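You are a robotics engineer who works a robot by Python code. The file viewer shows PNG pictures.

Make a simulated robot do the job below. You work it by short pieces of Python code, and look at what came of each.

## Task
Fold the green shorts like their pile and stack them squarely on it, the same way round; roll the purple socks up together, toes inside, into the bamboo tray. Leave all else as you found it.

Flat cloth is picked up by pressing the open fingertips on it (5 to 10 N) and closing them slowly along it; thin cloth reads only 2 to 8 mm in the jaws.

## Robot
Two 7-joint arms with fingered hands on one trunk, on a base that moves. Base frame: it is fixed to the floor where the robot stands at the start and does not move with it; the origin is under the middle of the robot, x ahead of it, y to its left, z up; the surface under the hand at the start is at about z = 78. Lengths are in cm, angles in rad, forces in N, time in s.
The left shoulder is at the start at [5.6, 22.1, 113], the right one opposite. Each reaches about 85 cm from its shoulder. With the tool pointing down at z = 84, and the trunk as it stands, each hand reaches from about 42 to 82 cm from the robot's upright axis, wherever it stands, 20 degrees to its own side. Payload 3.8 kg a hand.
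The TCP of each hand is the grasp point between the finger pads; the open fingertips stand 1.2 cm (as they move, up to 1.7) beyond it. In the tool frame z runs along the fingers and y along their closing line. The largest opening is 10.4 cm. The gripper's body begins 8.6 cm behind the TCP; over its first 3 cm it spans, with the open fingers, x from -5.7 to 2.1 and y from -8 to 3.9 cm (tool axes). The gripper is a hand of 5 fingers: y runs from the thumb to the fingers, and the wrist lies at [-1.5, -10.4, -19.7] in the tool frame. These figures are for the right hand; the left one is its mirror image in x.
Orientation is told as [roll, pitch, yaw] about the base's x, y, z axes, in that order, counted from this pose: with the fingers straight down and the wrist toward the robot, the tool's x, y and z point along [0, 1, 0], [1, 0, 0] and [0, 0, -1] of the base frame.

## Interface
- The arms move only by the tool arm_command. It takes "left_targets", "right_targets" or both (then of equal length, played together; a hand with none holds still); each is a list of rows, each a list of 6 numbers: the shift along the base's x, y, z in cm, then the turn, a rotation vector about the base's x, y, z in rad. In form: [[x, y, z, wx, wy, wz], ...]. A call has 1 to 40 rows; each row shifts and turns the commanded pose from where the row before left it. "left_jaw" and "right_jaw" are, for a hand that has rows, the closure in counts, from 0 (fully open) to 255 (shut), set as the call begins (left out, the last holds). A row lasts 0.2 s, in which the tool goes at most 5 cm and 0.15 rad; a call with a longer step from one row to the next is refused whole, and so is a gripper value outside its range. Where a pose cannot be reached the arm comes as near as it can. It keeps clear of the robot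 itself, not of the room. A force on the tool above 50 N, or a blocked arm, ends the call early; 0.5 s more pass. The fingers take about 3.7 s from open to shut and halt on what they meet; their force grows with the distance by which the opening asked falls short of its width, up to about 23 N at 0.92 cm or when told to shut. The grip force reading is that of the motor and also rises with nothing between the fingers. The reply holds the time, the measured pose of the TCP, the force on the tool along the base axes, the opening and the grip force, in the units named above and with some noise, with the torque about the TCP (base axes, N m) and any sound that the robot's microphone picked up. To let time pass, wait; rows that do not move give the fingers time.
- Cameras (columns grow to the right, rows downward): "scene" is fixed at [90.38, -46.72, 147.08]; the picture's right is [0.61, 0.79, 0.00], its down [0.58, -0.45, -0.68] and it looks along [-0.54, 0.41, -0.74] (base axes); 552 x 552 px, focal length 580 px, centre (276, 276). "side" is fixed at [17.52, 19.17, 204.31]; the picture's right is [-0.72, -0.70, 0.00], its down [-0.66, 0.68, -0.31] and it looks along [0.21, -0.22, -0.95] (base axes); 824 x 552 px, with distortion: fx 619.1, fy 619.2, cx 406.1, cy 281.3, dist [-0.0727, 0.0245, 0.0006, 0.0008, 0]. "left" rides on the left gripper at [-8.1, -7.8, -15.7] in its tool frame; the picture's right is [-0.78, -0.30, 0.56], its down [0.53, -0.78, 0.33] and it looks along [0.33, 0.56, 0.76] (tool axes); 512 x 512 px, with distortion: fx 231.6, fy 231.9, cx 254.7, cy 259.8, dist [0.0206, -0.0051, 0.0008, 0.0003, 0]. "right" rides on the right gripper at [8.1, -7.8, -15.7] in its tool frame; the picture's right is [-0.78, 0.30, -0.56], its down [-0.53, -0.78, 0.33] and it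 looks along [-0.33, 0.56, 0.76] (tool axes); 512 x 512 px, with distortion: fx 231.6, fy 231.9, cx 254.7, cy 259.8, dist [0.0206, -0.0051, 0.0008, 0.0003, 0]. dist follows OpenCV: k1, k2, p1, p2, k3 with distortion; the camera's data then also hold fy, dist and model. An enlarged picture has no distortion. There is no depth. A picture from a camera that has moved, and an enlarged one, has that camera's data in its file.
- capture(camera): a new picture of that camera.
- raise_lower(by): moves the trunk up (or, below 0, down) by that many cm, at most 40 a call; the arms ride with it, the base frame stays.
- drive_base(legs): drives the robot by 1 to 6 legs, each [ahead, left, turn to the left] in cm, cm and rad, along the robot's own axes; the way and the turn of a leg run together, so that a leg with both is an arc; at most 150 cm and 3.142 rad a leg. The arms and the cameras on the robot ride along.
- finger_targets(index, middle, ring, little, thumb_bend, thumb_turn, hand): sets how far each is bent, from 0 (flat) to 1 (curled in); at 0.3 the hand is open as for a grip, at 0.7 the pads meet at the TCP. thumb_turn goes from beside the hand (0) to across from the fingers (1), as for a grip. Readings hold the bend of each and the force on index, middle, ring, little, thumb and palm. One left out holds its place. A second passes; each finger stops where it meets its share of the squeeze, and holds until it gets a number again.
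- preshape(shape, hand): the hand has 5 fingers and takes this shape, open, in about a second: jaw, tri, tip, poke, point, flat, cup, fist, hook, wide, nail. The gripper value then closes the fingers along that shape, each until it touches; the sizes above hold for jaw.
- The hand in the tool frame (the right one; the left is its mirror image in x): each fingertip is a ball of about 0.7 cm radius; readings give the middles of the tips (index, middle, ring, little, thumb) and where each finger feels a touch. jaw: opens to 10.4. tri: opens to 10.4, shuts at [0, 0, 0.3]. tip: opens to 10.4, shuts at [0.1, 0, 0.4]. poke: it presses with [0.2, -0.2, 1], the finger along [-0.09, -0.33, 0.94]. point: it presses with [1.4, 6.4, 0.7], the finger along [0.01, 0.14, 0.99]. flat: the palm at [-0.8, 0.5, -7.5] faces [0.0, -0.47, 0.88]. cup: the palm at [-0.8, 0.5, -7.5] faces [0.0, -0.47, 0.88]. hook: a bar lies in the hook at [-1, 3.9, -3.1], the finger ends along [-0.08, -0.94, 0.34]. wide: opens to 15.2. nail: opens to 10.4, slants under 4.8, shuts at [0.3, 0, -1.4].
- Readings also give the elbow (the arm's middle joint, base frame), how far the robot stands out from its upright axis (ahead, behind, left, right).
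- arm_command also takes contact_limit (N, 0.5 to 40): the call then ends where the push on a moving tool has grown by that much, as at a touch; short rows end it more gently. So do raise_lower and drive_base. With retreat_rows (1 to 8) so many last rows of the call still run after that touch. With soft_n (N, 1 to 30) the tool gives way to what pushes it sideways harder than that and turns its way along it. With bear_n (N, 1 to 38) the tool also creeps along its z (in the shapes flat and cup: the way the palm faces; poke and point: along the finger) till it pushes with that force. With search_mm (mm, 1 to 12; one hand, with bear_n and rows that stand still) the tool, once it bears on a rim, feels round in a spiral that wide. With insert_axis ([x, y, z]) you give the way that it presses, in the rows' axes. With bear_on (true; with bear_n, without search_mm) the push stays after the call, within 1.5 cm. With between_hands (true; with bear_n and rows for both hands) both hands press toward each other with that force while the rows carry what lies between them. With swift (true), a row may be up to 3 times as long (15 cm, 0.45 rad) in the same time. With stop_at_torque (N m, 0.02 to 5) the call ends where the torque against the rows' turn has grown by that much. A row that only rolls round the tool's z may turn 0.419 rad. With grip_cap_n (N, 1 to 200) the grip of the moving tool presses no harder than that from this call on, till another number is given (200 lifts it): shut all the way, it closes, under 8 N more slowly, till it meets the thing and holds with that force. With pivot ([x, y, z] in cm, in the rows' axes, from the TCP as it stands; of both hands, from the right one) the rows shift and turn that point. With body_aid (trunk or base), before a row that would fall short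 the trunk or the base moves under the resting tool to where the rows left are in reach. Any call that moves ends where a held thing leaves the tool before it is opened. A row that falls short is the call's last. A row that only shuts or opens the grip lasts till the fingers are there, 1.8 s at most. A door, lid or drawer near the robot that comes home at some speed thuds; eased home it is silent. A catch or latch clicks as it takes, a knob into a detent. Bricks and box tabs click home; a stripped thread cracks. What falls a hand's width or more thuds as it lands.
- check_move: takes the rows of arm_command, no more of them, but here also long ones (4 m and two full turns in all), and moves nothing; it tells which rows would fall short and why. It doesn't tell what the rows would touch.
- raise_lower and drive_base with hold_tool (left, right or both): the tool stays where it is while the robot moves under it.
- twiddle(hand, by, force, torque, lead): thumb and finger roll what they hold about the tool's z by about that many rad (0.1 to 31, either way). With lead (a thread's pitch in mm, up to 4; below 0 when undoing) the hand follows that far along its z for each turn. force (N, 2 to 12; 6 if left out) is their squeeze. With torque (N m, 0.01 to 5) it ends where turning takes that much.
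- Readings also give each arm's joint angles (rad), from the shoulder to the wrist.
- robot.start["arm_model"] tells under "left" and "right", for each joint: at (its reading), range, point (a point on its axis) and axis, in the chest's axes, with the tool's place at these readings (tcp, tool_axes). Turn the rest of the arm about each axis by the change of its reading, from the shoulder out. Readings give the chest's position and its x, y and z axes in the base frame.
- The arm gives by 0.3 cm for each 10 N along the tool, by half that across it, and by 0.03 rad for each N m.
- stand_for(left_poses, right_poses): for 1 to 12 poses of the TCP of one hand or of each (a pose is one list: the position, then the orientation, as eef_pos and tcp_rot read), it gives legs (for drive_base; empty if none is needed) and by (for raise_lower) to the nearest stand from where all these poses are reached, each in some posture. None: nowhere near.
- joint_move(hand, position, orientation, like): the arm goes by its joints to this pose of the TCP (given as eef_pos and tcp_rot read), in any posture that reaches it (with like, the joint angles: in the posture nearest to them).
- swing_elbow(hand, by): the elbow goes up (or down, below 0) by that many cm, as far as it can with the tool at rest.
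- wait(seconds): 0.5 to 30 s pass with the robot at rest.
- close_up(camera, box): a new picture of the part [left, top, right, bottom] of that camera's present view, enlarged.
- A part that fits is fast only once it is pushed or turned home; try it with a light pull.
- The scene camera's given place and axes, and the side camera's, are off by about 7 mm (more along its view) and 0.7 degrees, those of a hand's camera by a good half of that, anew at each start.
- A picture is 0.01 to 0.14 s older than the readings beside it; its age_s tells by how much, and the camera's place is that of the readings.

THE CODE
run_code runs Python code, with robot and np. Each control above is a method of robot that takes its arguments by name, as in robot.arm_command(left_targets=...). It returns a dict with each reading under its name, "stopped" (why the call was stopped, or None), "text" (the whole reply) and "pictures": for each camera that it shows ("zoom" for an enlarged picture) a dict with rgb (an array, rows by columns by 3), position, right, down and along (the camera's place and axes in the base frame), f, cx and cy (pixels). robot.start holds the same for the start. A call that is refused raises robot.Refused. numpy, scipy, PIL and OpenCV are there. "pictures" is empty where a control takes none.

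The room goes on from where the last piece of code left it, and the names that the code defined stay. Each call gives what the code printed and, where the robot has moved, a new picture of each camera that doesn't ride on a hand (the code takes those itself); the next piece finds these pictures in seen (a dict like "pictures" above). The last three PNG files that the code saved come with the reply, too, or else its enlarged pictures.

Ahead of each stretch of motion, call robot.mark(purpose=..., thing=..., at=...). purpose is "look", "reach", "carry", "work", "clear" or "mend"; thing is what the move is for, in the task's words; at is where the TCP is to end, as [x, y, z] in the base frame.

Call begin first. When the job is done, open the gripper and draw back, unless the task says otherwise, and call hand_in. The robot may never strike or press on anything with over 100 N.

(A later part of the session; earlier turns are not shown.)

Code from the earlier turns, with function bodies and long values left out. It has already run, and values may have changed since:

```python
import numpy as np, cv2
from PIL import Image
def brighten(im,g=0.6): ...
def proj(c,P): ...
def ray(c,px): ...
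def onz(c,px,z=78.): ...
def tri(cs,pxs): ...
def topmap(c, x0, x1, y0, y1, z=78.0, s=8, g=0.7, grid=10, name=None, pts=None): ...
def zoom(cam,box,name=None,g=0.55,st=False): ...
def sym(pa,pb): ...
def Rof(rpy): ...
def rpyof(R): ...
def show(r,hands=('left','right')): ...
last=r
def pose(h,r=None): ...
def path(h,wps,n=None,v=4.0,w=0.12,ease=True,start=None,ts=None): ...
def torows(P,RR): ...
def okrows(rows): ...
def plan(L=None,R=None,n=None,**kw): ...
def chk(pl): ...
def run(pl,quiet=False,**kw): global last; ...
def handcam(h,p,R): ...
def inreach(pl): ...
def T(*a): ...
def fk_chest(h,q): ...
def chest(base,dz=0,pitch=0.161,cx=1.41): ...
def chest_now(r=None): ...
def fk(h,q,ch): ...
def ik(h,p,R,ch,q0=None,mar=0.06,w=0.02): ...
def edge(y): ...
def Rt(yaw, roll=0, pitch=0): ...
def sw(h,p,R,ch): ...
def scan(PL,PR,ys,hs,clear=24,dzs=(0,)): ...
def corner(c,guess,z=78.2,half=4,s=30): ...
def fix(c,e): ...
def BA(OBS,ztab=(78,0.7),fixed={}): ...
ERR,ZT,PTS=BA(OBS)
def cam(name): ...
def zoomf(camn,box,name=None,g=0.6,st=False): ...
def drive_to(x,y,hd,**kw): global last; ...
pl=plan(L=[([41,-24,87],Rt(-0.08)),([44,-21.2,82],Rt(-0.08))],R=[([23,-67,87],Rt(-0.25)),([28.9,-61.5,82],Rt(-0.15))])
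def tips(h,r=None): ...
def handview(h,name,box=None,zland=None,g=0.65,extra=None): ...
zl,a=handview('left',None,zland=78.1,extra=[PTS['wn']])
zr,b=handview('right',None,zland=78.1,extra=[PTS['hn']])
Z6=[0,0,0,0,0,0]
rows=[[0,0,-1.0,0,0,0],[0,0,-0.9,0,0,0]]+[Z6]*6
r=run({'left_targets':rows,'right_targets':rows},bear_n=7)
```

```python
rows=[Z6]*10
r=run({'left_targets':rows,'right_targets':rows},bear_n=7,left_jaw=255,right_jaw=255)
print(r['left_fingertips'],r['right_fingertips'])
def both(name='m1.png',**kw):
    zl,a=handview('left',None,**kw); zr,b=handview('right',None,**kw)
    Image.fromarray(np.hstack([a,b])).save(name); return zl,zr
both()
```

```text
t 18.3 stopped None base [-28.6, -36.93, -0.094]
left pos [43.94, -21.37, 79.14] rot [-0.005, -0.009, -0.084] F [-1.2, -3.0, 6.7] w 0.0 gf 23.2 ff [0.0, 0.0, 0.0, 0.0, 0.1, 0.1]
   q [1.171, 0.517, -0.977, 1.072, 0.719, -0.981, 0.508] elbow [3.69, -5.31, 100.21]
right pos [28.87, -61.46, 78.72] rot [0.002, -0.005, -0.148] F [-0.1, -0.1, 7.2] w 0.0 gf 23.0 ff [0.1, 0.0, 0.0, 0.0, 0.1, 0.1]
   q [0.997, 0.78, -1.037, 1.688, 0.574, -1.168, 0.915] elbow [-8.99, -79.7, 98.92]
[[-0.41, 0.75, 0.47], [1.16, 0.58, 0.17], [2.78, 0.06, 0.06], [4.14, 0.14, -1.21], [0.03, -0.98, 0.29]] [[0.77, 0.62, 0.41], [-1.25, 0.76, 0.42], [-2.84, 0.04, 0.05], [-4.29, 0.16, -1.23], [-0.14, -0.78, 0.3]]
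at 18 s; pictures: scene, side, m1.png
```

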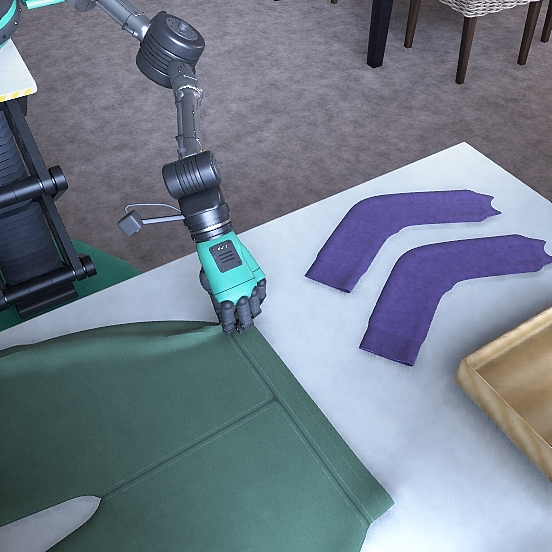

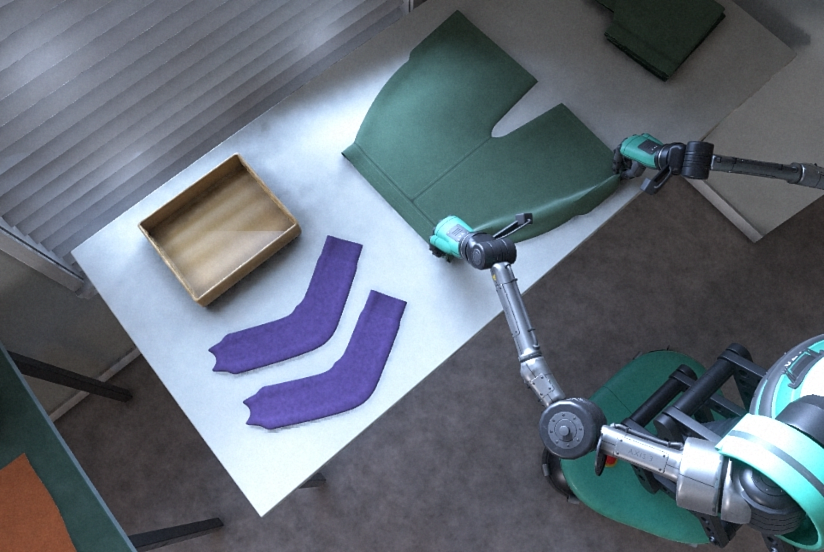

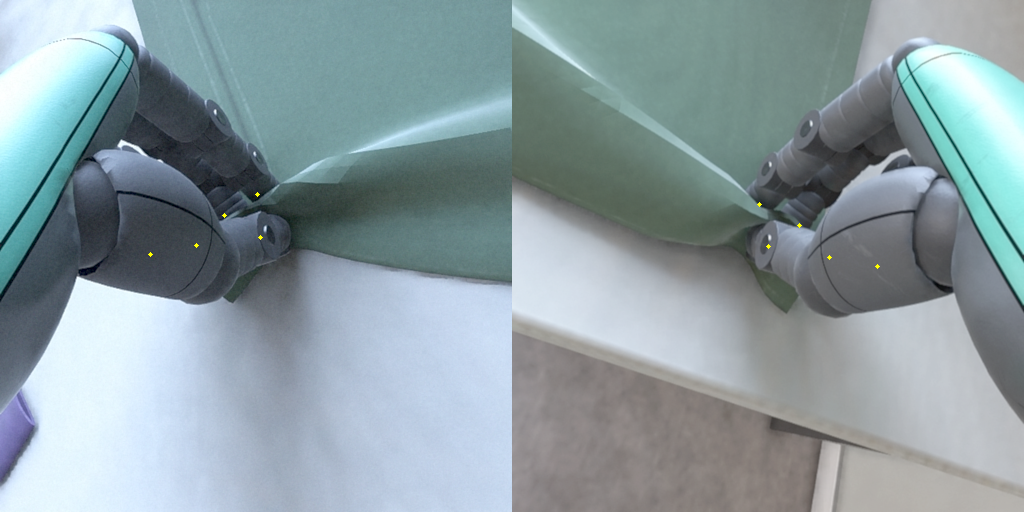

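```python
robot.mark(purpose='work',thing='green shorts',at=[13,-60.2,86])
pL,RL=pose('left'); pR,RR_=pose('right')
u=np.array([0.997,-0.08,0]); up=np.array([0,0,1.])
pl=plan(L=[(pL-2*u+2.5*up,RL),(pL-16*u+6*up,RL)],R=[(pR-2*u+3*up,RR_),(pR-16*u+7.5*up,RR_)],v=2.0)
if inreach(pl): run(pl)
both(box=[0,0,512,512])
S=cam('side'); topmap(S,5,95,-85,-5,z=78.1,s=9,name='m2.png',grid=5)
```

```text
t 21.3 stopped None base [-28.6, -36.93, -0.094]
left pos [28.03, -19.95, 84.53] rot [-0.002, 0.0, -0.084] F [-0.5, -2.1, -0.3] w 0.0 gf 22.3 ff [0.0, 0.0, 0.0, 0.0, 0.1, 0.0]
   q [0.937, 0.988, -0.899, 1.962, 0.705, -1.251, 0.866] elbow [-4.81, 6.29, 101.42]
right pos [12.89, -60.17, 85.7] rot [0.002, 0.0, -0.15] F [0.5, 2.0, -0.8] w 0.0 gf 23.0 ff [0.0, 0.1, 0.0, 0.1, 0.1, 0.1]
   q [0.855, 1.183, -0.944, 2.398, 0.625, -1.391, 1.189] elbow [-17.6, -86.3, 103.9]
at 22 s; pictures: scene, side, m1.png, m2.png
```

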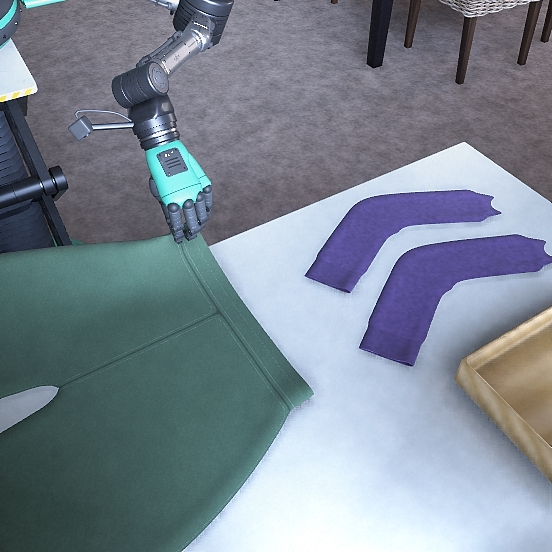

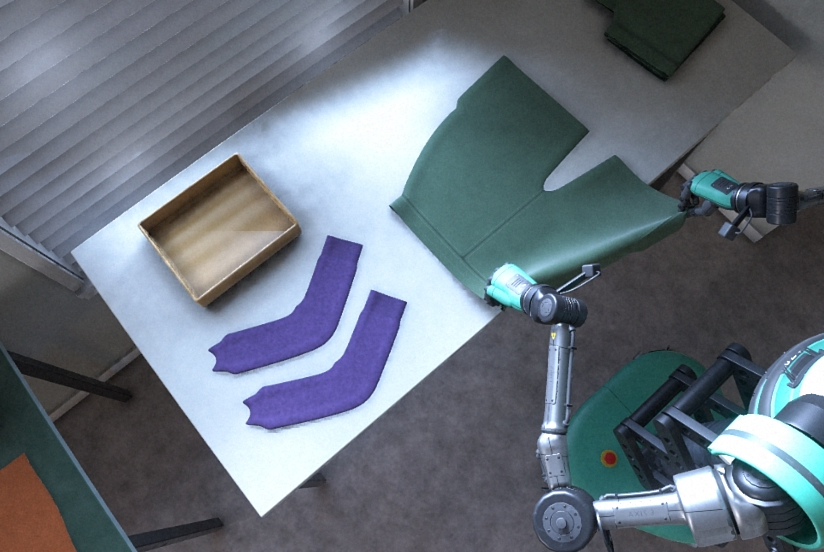

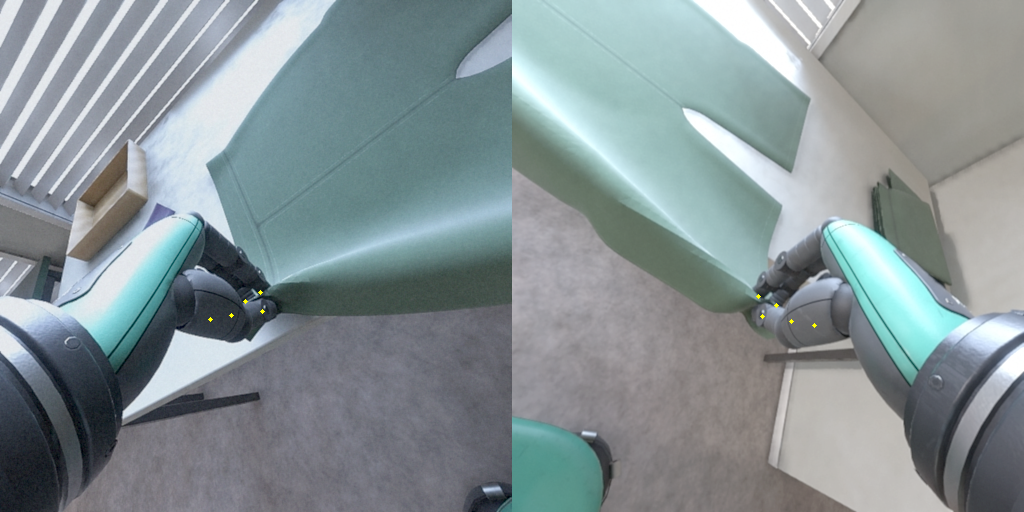

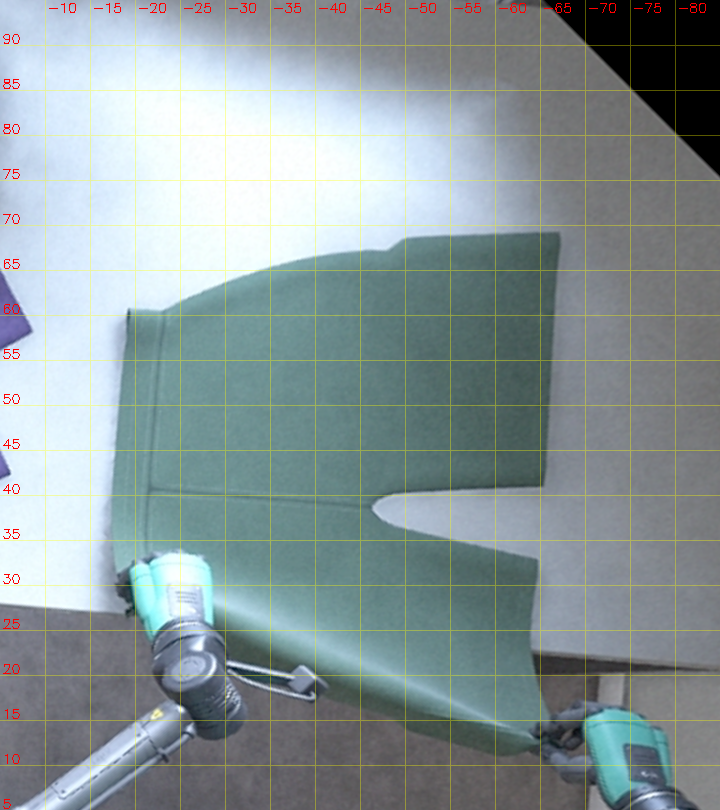

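```python
O=np.array([41,-17.8,78.3]); U=np.array([0.9968,-0.08,0]); V=np.array([-0.08,-0.9968,0]); UP=np.array([0,0,1.])
def W(u_,v_,h_): return O+u_*U+v_*V+h_*UP
def arc(a,r,v_): return W(-r*np.cos(a),v_,r*np.sin(a))
for b in [(-28.6,-36.9,-0.094),(-2,-40,-0.09)]:
    ch=chest(b); print(b)
    for h,r_,v_ in (('left',13,3.3),('right',24,44.3)):
        q=last[h+'_joint angles']
        for a,pt in ([(1.0,0.1),(1.5,0.2)] if b[0]<-20 else [(1.5,0.2),(2.0,0.3),(2.5,0.45),(3.0,0.5)]):
            p=arc(a,r_ if a<2.9 else r_*1.08,v_); R=Rt(-0.08,0,pt); q,e=ik(h,p,R,ch,q); print(h,a,p.round(1),'d%.0f e%.1f'%(sw(h,p,R,ch),e),q.round(2))
```

```text
(-28.6, -36.9, -0.094)
left 1.0 [ 33.7 -20.5  89.2] d47 e0.0 [ 1.16  0.78 -0.89  1.63  0.85 -1.4   0.66]
left 1.5 [ 39.8 -21.   91.3] d55 e0.0 [ 1.35  0.54 -0.88  1.17  0.87 -1.45  0.44]
right 1.0 [ 24.5 -60.9  98.5] d42 e0.0 [ 1.3   0.82 -0.86  1.86  0.97 -1.64  0.77]
right 1.5 [ 35.8 -61.8 102.2] d56 e0.0 [ 1.55  0.43 -0.85  1.11  0.89 -1.64  0.43]
(-2, -40, -0.09)
left 1.5 [ 39.8 -21.   91.3] d28 e0.0 [ 0.96  1.31 -0.78  2.39  1.1  -1.48  1.  ]
left 2.0 [ 46.1 -21.5  90.1] d37 e0.0 [ 1.07  1.07 -0.85  2.07  1.1  -1.59  0.84]
left 2.5 [ 51.1 -21.9  86.1] d45 e0.0 [ 1.14  0.86 -0.94  1.7   1.09 -1.62  0.68]
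left 3.0 [ 54.6 -22.2  80.3] d51 e0.0 [ 1.14  0.72 -1.    1.43  1.04 -1.53  0.57]
right 1.5 [ 35.8 -61.8 102.2] d30 e0.0 [ 1.27  1.03 -0.7   2.33  1.29 -1.88  1.06]
right 2.0 [ 47.4 -62.8 100.1] d43 e0.0 [ 1.38  0.78 -0.87  1.82  1.14 -1.83  0.8 ]
right 2.5 [ 56.6 -63.5  92.7] d54 e0.0 [ 1.44  0.51 -1.    1.21  1.06 -1.69  0.53]
right 3.0 [ 63. -64.  82.] d63 e0.3 [ 1.54  0.14 -1.31  0.35  1.26 -1.32  0.2 ]
at 22 s; pictures: none, as the robot has not moved
```

```python
robot.mark(purpose='work',thing='green shorts',at=[35.8,-61.8,101.5])
L=[(arc(a,r_,3.3),Rt(-0.08,0,pt)) for a,r_,pt in [(0.85,13.4,0.05),(1.2,13.0,0.12),(1.52,12.8,0.2)]]
R=[(arc(a,r_,44.3),Rt(y_,0,pt)) for a,r_,pt,y_ in [(0.75,24.6,0.05,-0.14),(1.15,24.0,0.12,-0.11),(1.52,23.8,0.2,-0.08)]]
pl=plan(L=L,R=R,v=2.6,ts=[0.36,0.7,1.0])
if inreach(pl):
    run(pl)
    drive_to(0,-40,-0.09,hold_tool='both')
both(box=[0,0,512,512])
```

```text
t 25.4 stopped None base [-28.6, -36.93, -0.094]
left pos [40.14, -21.02, 91.1] rot [0.005, 0.199, -0.079] F [0.3, -1.7, -0.2] w 0.0 gf 22.9 ff [0.1, 0.1, 0.0, 0.1, 0.0, 0.0]
   q [1.351, 0.545, -0.902, 1.183, 0.874, -1.449, 0.456] elbow [5.29, -4.59, 104.9]
right pos [36.27, -61.91, 102.17] rot [-0.003, 0.197, -0.077] F [-0.5, 1.4, -1.3] w 0.0 gf 23.0 ff [0.0, 0.1, 0.0, 0.1, 0.0, 0.0]
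   q [1.573, 0.456, -0.906, 1.114, 0.935, -1.62, 0.442] elbow [1.21, -72.61, 110.38]
t 31.9 stopped None base [0.51, -40.32, -0.09]
left pos [40.48, -21.11, 91.07] rot [0.004, 0.201, -0.079] F [-0.2, -2.3, -0.2] w 0.0 gf 22.9 ff [0.0, 0.0, 0.1, 0.0, 0.0, 0.0]
   q [0.887, 1.356, -0.717, 2.471, 1.1, -1.484, 1.037] elbow [17.69, 8.9, 108.38]
right pos [36.55, -61.95, 102.14] rot [0.0, 0.197, -0.086] F [0.1, 1.8, -1.4] w 0.0 gf 22.9 ff [0.1, 0.1, 0.0, 0.0, 0.1, 0.0]
   q [1.223, 1.054, -0.635, 2.403, 1.314, -1.901, 1.091] elbow [16.8, -88.31, 107.28]
at 32 s; pictures: scene, side, m1.png
```

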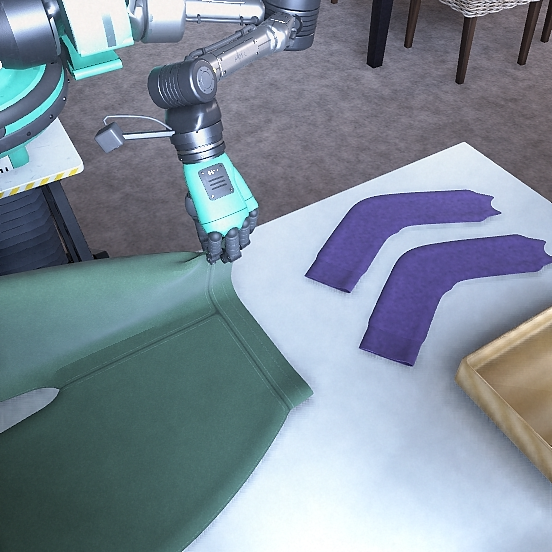

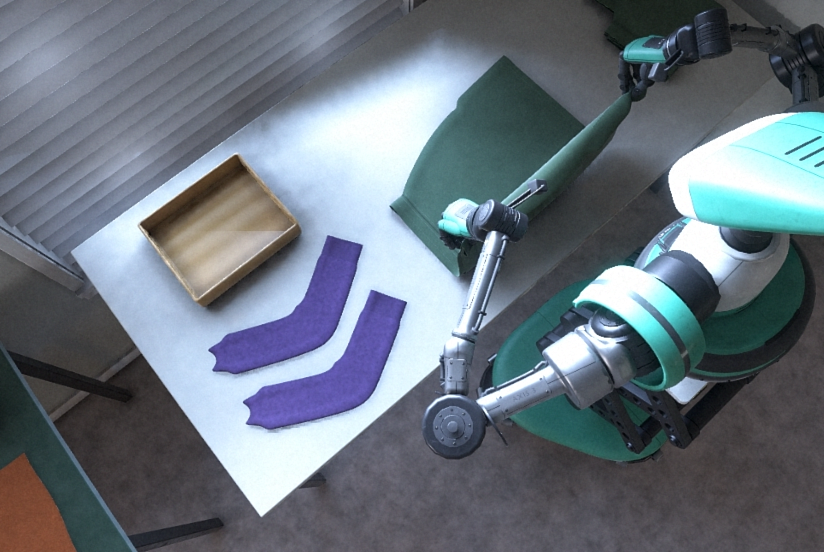

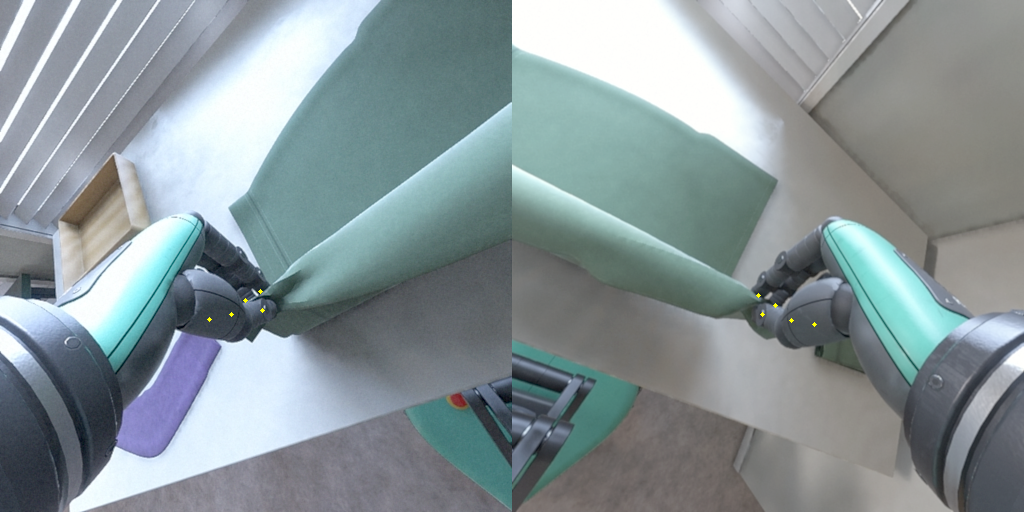

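```python
robot.mark(purpose='work',thing='green shorts',at=[62.8,-64.1,82])
L=[(arc(2.05,13.0,3.3),Rt(-0.08,0,0.32)),(arc(2.55,13.4,3.3),Rt(-0.08,0,0.45)),(W(13.6,3.3,3.2),Rt(-0.08,0,0.55))]
R=[(arc(2.05,24.0,44.3),Rt(-0.06,0,0.28)),(arc(2.55,24.6,44.3),Rt(-0.03,0,0.42)),(W(25.4,44.3,3.6),Rt(0.0,0,0.5))]
pl=plan(L=L,R=R,v=2.6,ts=[0.34,0.68,1.0])
if inreach(pl):
    run(pl)
    both(box=[0,0,512,512])
    S=cam('side'); topmap(S,20,85,-80,-5,z=78.5,s=10,name='m2.png',grid=5)
```

```text
t 36.4 stopped None base [0.51, -40.32, -0.09]
left pos [54.28, -22.27, 81.51] rot [0.0, 0.55, -0.082] F [1.2, -2.5, 0.3] w 0.0 gf 22.8 ff [0.1, 0.1, 0.1, 0.0, 0.0, 0.0]
   q [1.08, 0.752, -0.92, 1.541, 1.049, -1.632, 0.604] elbow [28.88, -2.09, 100.61]
right pos [62.69, -64.0, 81.92] rot [0.0, 0.495, -0.003] F [-0.4, 1.0, -0.4] w 0.0 gf 23.2 ff [0.0, 0.0, 0.0, 0.1, 0.1, 0.1]
   q [1.389, 0.325, -1.07, 0.78, 1.031, -1.452, 0.278] elbow [30.6, -71.91, 104.79]
at 37 s; pictures: scene, side, m1.png, m2.png
```

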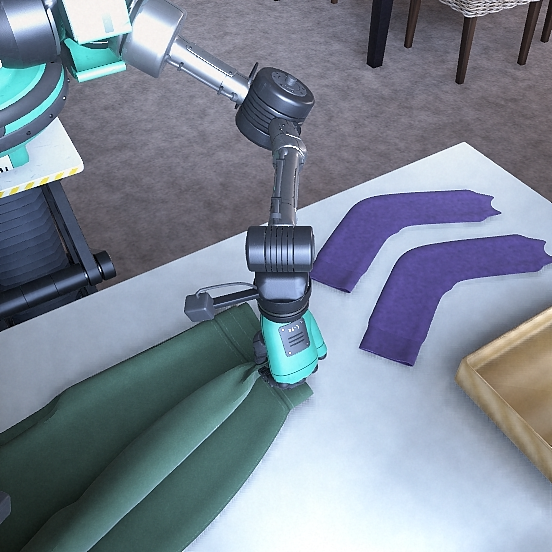

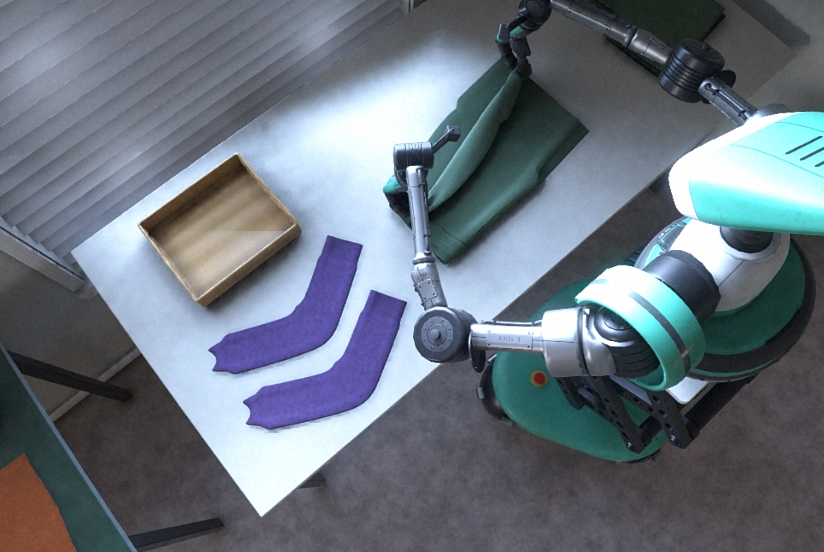

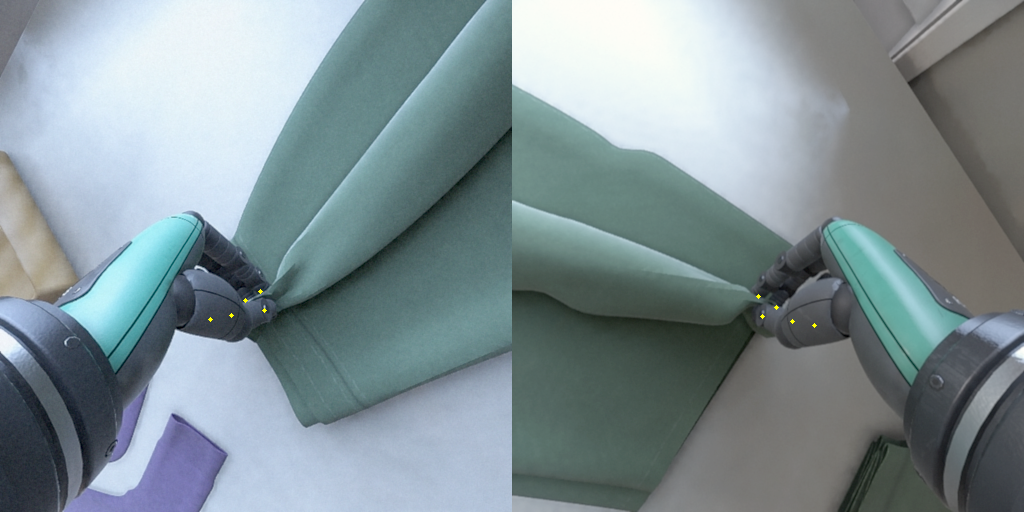

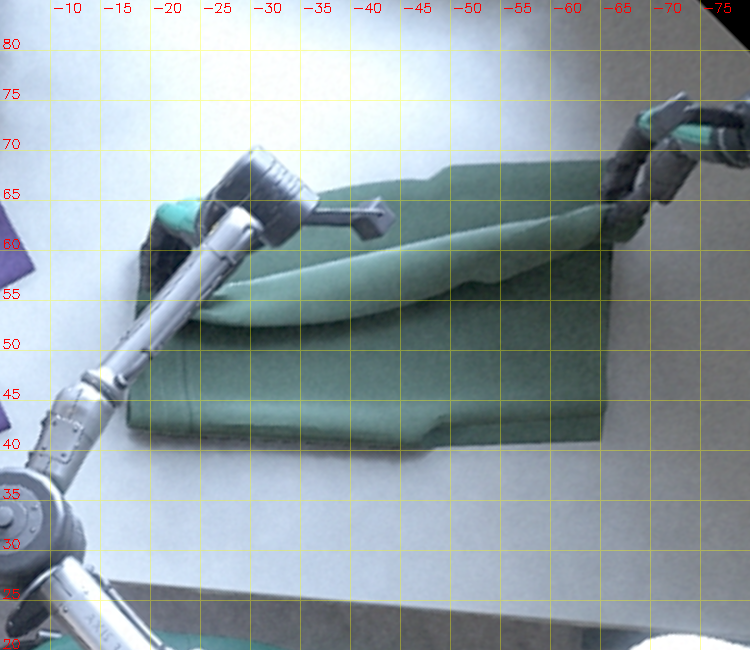

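```python
zs=zoomf('side',[420,100,610,275],'m1.png',g=0.55)
zc=zoomf('scene',[0,280,330,552],'m2.png',g=0.6)
topmap(zs,33,60,-72,-12,z=78.5,s=18,name='m3.png',grid=5,g=0.55);
```

```text
at 37 s; pictures: m1.png, m2.png, m3.png
```

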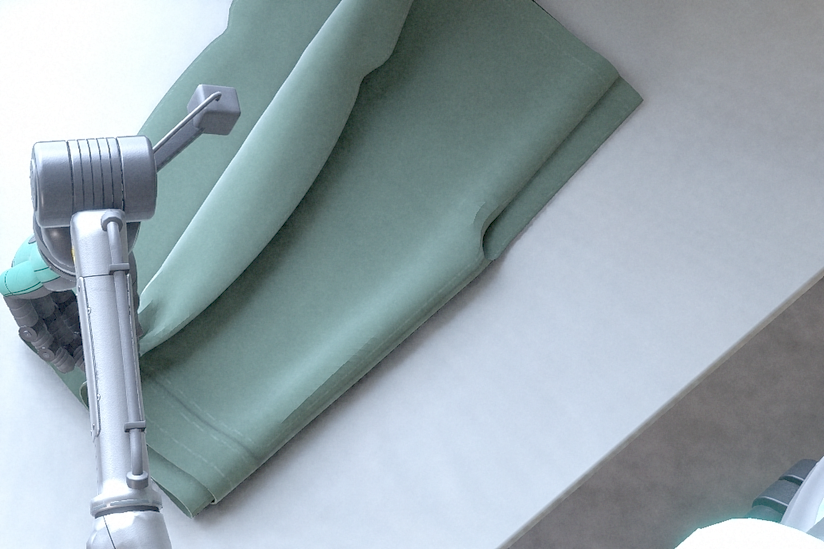

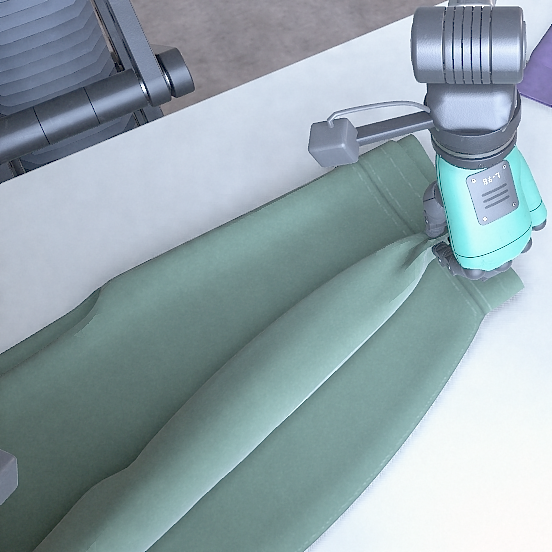

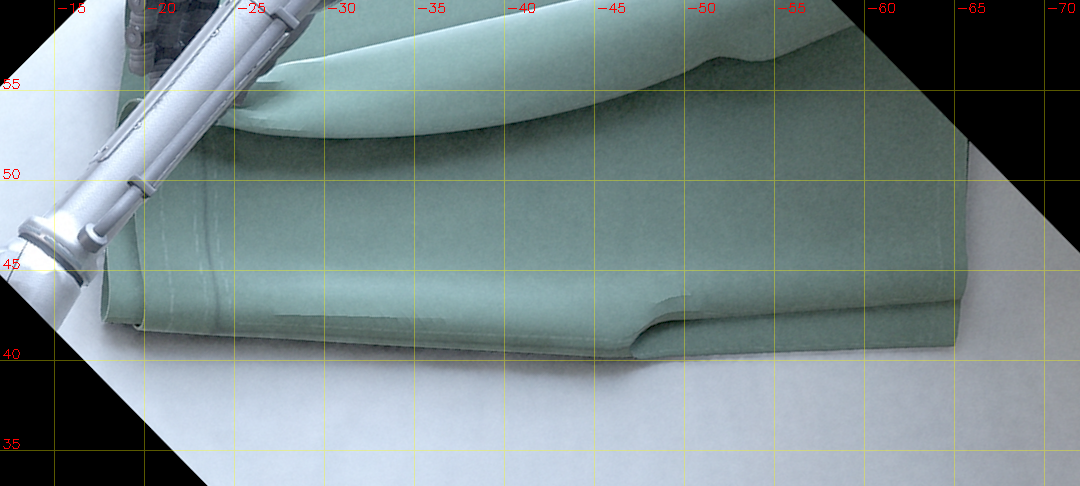

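```python
robot.mark(purpose='work',thing='green shorts',at=[60.5,-63.7,81.6])
pL,RL=pose('left'); pR,RR_=pose('right')
pl=plan(L=[(pL-0.2*U+0.2*V-0.3*UP,RL)],R=[(pR-2.3*U-0.3*V-0.3*UP,RR_)],v=1.0)
if inreach(pl): run(pl)
zs=zoomf('side',[380,40,620,275],'m1.png',g=0.55)
topmap(zs,33,75,-72,-12,z=78.5,s=16,name='m3.png',grid=5,g=0.55);
```

```text
t 38.4 stopped None base [0.51, -40.32, -0.09]
left pos [54.03, -22.38, 81.3] rot [0.0, 0.55, -0.082] F [1.0, -2.2, 0.4] w 0.0 gf 23.3 ff [0.0, 0.0, 0.1, 0.0, 0.1, 0.0]
   q [1.072, 0.756, -0.92, 1.55, 1.045, -1.627, 0.611] elbow [28.79, -2.0, 100.5]
right pos [60.47, -63.47, 81.67] rot [0.0, 0.494, -0.003] F [-0.1, 0.0, -0.3] w 0.0 gf 23.1 ff [0.0, 0.0, 0.0, 0.0, 0.1, 0.0]
   q [1.326, 0.419, -1.063, 0.99, 1.025, -1.489, 0.374] elbow [29.11, -74.41, 103.5]
at 39 s; pictures: scene, side, m1.png, m3.png
```

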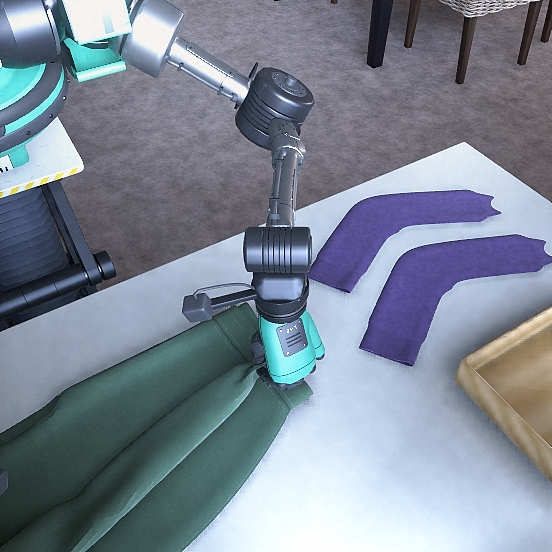

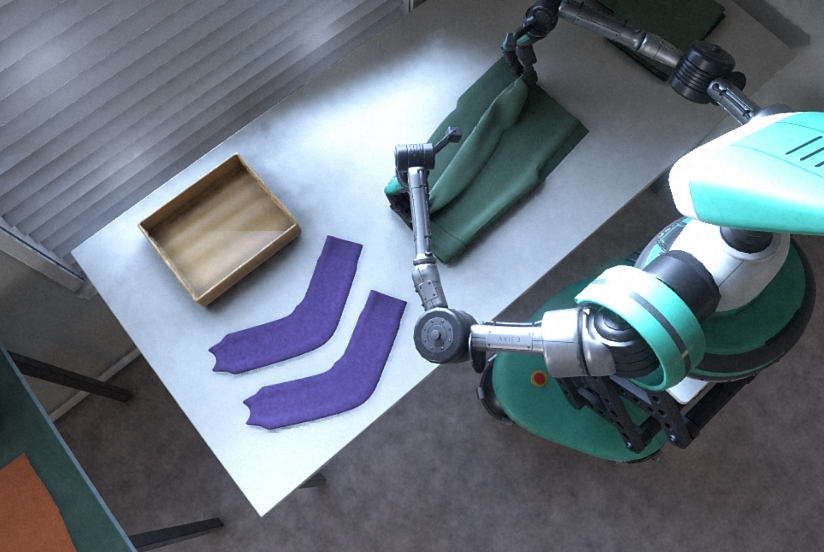

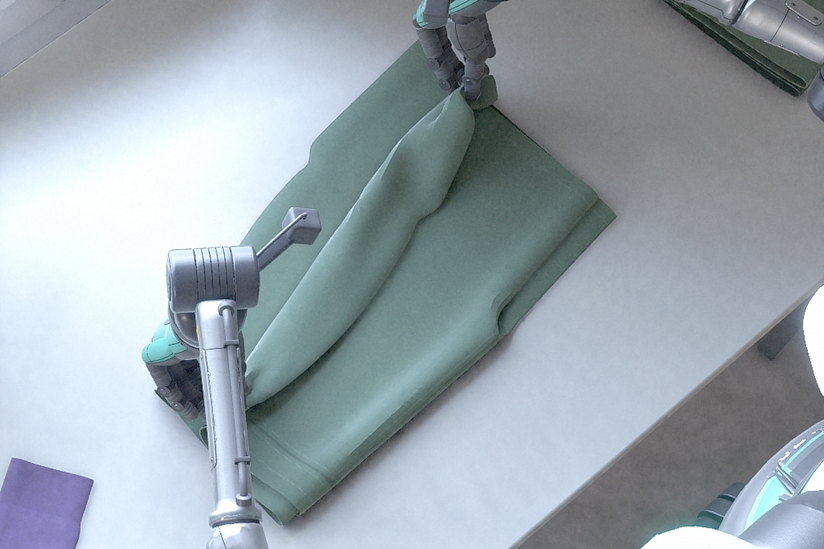

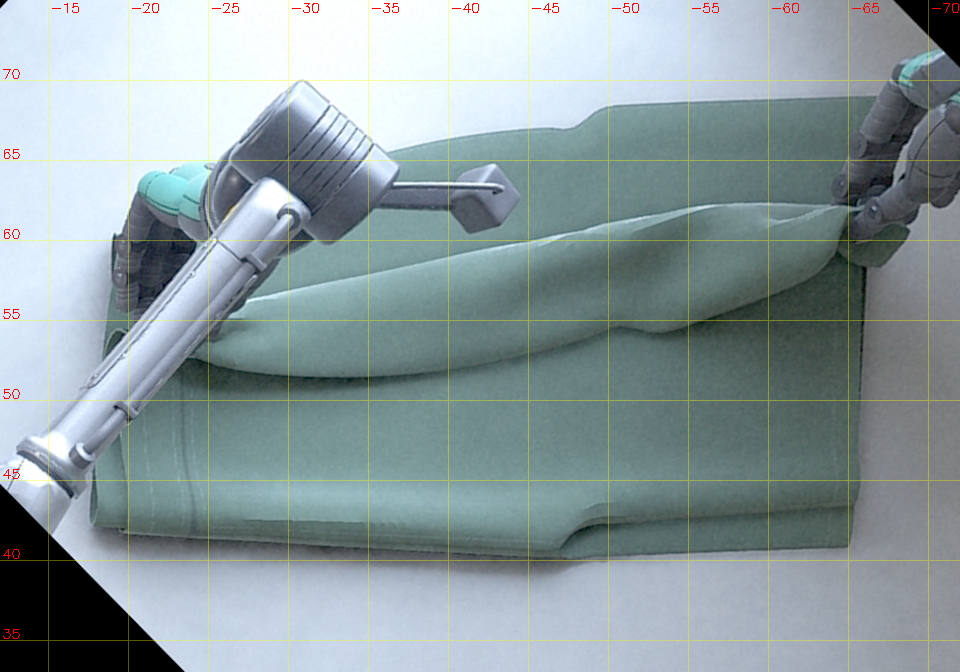

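```python
robot.mark(purpose='clear',thing='green shorts',at=[63,-63.7,82])
pL,RL=pose('left'); pR,RR_=pose('right')
pl=plan(L=[(pL+2.5*U+0.3*UP,Rt(-0.08,0,0.4))],R=[(pR+2.5*U+0.2*UP,Rt(0,0,0.35))],n=10)
if inreach(pl): run(pl,left_jaw=110,right_jaw=110)
zs=zoomf('side',[380,40,620,275],'m1.png',g=0.55)
both('m2.png',box=[0,0,512,512])
topmap(zs,33,75,-72,-12,z=78.5,s=16,name='m3.png',grid=5,g=0.55);
```

```text
t 41.1 stopped None base [0.51, -40.32, -0.09]
left pos [56.5, -22.59, 81.49] rot [-0.004, 0.402, -0.079] F [0.4, -1.5, -0.2] w 5.81 gf 0.1 ff [0.1, 0.0, 0.0, 0.1, 0.1, 0.0]
   q [1.054, 0.777, -0.908, 1.593, 0.963, -1.517, 0.632] elbow [28.32, -1.51, 100.42]
right pos [63.0, -63.73, 81.73] rot [0.0, 0.354, 0.005] F [-0.3, 0.0, -0.4] w 5.91 gf 0.0 ff [0.0, 0.0, 0.0, 0.0, 0.0, 0.1]
   q [1.307, 0.443, -1.051, 1.033, 0.969, -1.367, 0.382] elbow [28.6, -75.01, 103.1]
at 41 s; pictures: scene, side, m1.png, m2.png, m3.png
```

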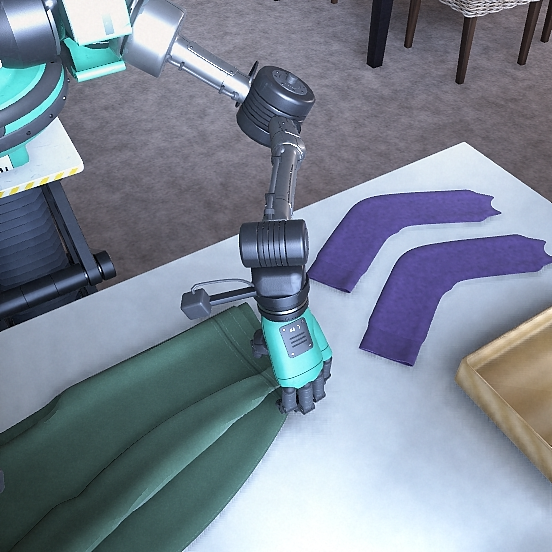

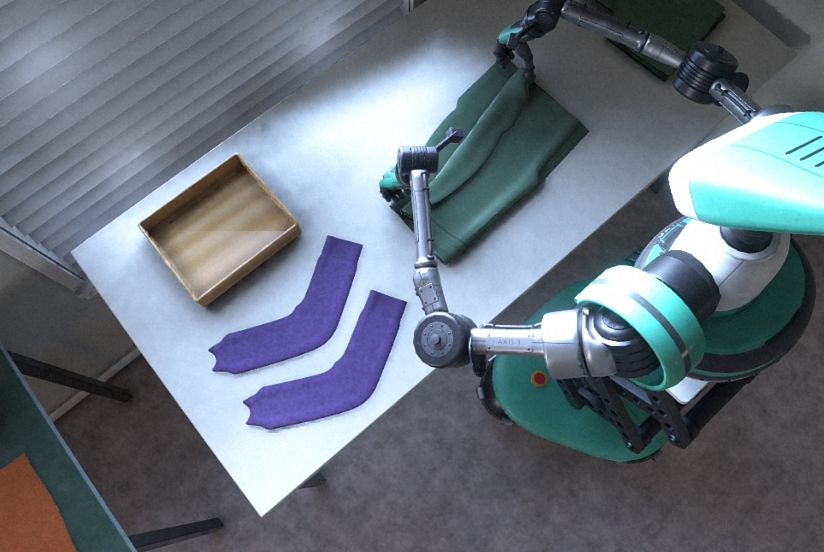

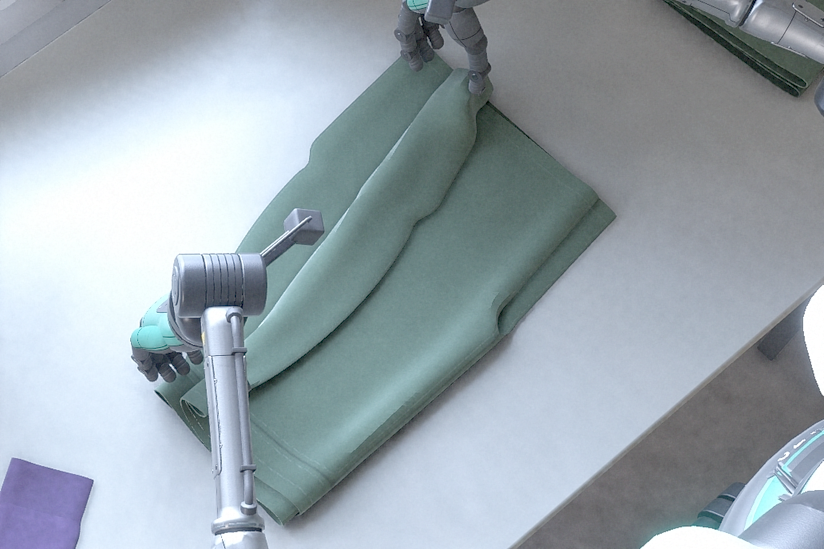

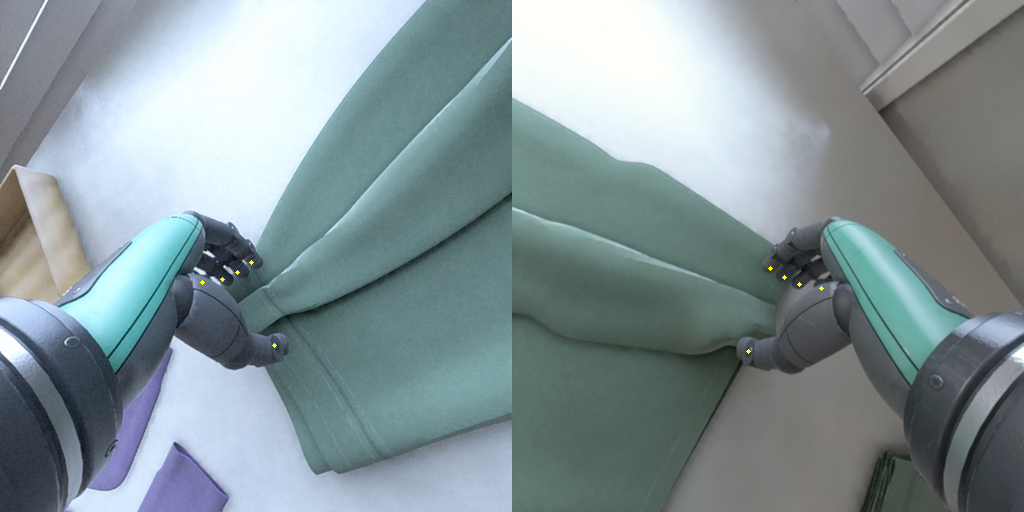

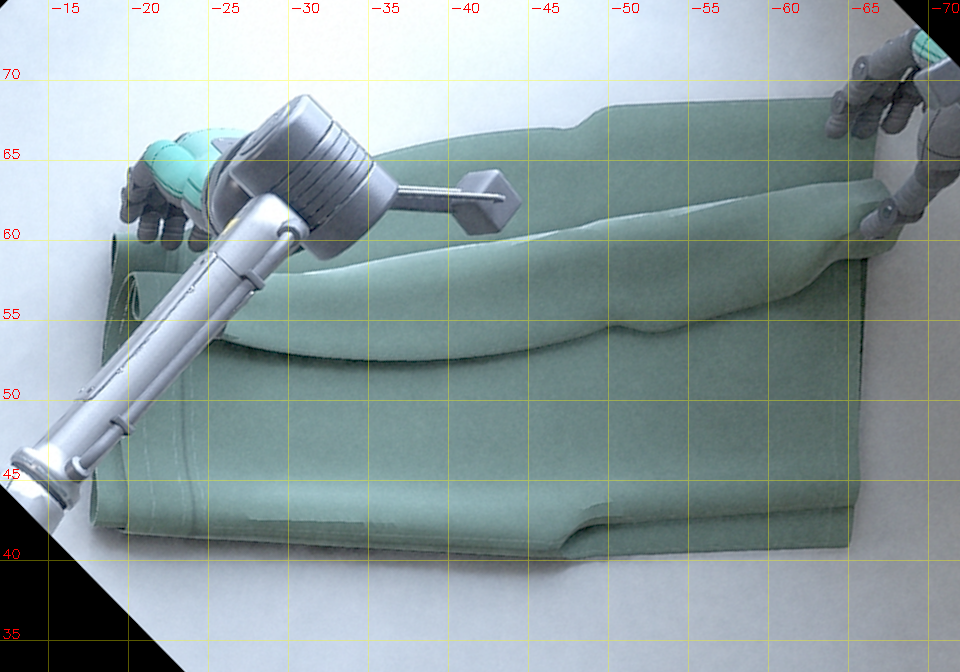

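```python
def tcp_for(pt_world,R,pt_tool): return np.array(pt_world,float)-R@np.array(pt_tool,float)
TH=[0,-4.75,0.3]
RLs=Rt(-0.05,0,-0.4); RRs=Rt(0.08,0,-0.4)
aL=tcp_for([49.8,-31.5,80.0],RLs,TH); aR=tcp_for([51.8,-53.5,80.0],RRs,TH)
robot.mark(purpose='mend',thing='green shorts',at=list(aR))
pl=plan(L=[([55,-26,85],Rt(-0.06,0,0.05)),(aL+[-0.3,0,2],RLs),(aL,RLs)],R=[([59.5,-59,85],Rt(0.04,0,0.0)),(aR+[-0.3,0,2],RRs),(aR,RRs)],v=3)
if inreach(pl): run(pl,left_jaw=60,right_jaw=60)
print(tips('left').round(1),tips('right').round(1))
both('m2.png',box=[60,100,452,492],zland=78.6)
zc=zoomf('scene',[0,280,330,552],'m1.png',g=0.6)
```

```text
t 43.7 stopped None base [0.51, -40.32, -0.09]
left pos [54.03, -31.71, 82.12] rot [0.005, -0.4, -0.051] F [-0.4, 1.5, 0.0] w 7.73 gf 0.1 ff [0.1, 0.1, 0.0, 0.0, 0.1, 0.1]
   q [0.759, 0.85, -1.082, 2.143, -0.08, -1.251, 1.3] elbow [23.01, 0.5, 96.21]
right pos [55.94, -53.07, 82.16] rot [0.007, -0.398, 0.073] F [-0.3, 0.4, -0.5] w 7.99 gf 0.0 ff [0.1, 0.0, 0.0, 0.0, 0.1, 0.1]
   q [0.894, 0.754, -1.141, 1.977, 0.051, -1.033, 1.161] elbow [18.6, -82.01, 96.6]
[[ 58.5 -32.5  83.6]
 [ 58.5 -30.9  83.6]
 [ 58.5 -29.2  84. ]
 [ 58.  -27.8  85.3]
 [ 49.9 -31.5  80.1]] [[ 60.4 -52.1  83.7]
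 [ 60.4 -53.8  83.6]
 [ 60.5 -55.5  84. ]
 [ 60.2 -57.1  85.2]
 [ 51.7 -53.4  80. ]]
at 44 s; pictures: scene, side, m2.png, m1.png
```

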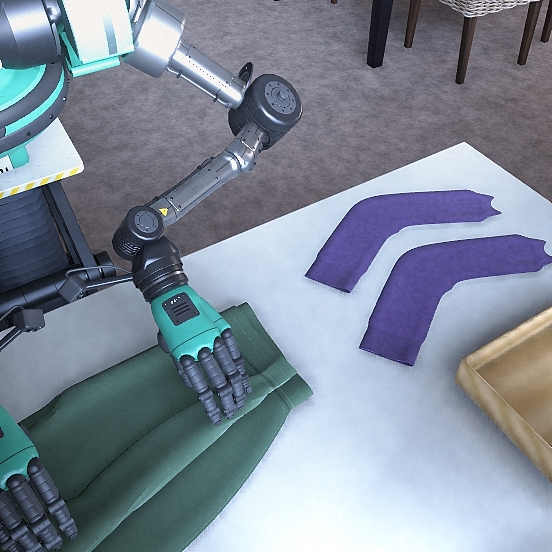

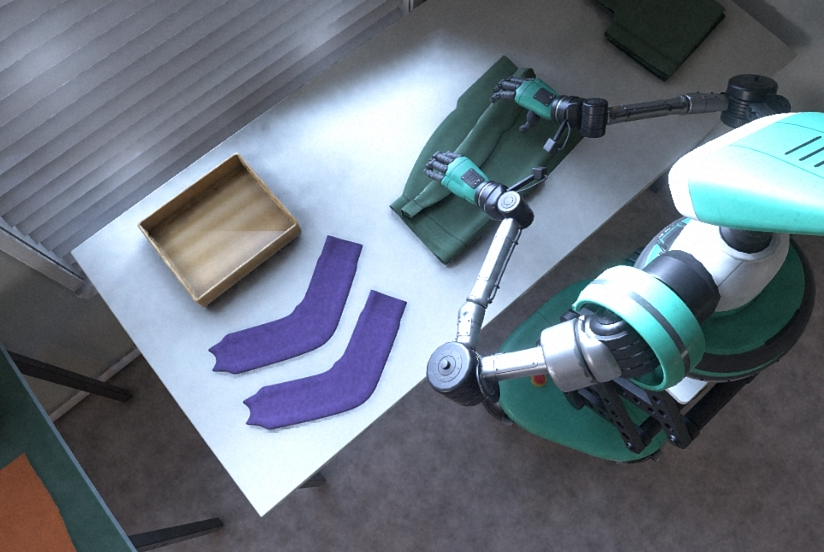

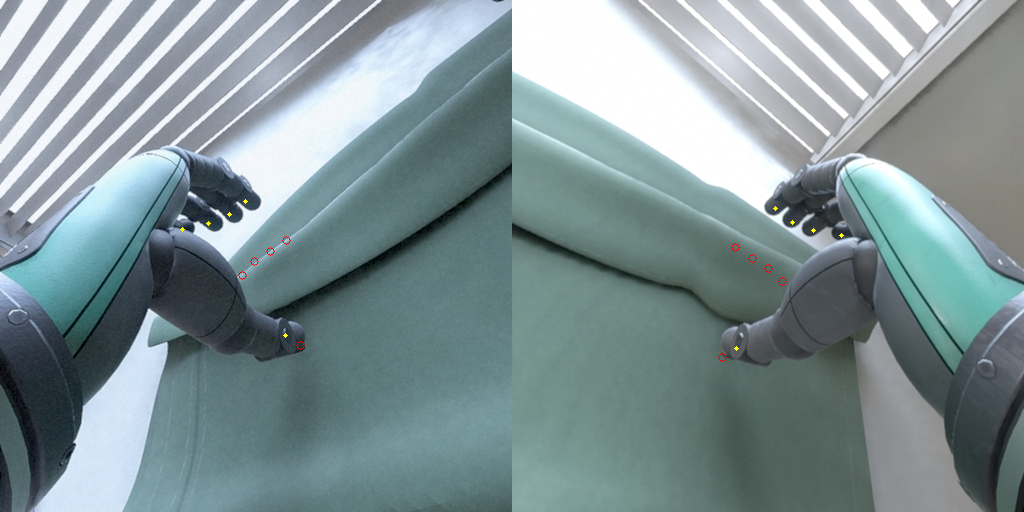

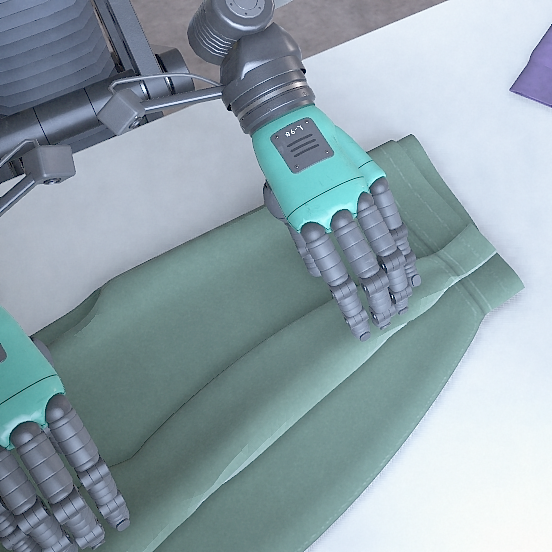

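```python
pL,RL=pose('left'); pR,RR_=pose('right')
robot.mark(purpose='mend',thing='green shorts',at=list(pR+[11,0,0]))
dL=np.array([1,0.05,0]); dR=np.array([1,0,0])
pl=plan(L=[(pL+1.0*dL-0.65*UP,RL),(pL+6*dL-0.6*UP,RL),(pL+11*dL-0.2*UP,RL)],R=[(pR+1.0*dR-0.7*UP,RR_),(pR+6*dR-0.65*UP,RR_),(pR+11*dR-0.25*UP,RR_)],v=1.3)
if inreach(pl): run(pl)
both('m2.png',box=[60,100,452,492])
zs=zoomf('side',[370,30,620,275],'m1.png',g=0.55)
```

```text
t 46.5 stopped None base [0.51, -40.32, -0.09]
left pos [65.04, -31.14, 81.94] rot [0.005, -0.4, -0.049] F [-0.4, 1.3, -0.1] w 7.73 gf 0.1 ff [0.1, 0.0, 0.1, 0.1, 0.0, 0.1]
   q [0.918, 0.7, -1.047, 1.747, 0.054, -1.038, 1.168] elbow [27.11, -3.3, 96.51]
right pos [67.01, -53.08, 81.9] rot [0.005, -0.398, 0.075] F [-0.5, -0.1, -0.2] w 7.99 gf 0.2 ff [0.0, 0.0, 0.0, 0.0, 0.1, 0.0]
   q [1.073, 0.531, -1.159, 1.508, 0.185, -0.838, 1.026] elbow [24.51, -76.91, 97.69]
at 47 s; pictures: scene, side, m2.png, m1.png
```

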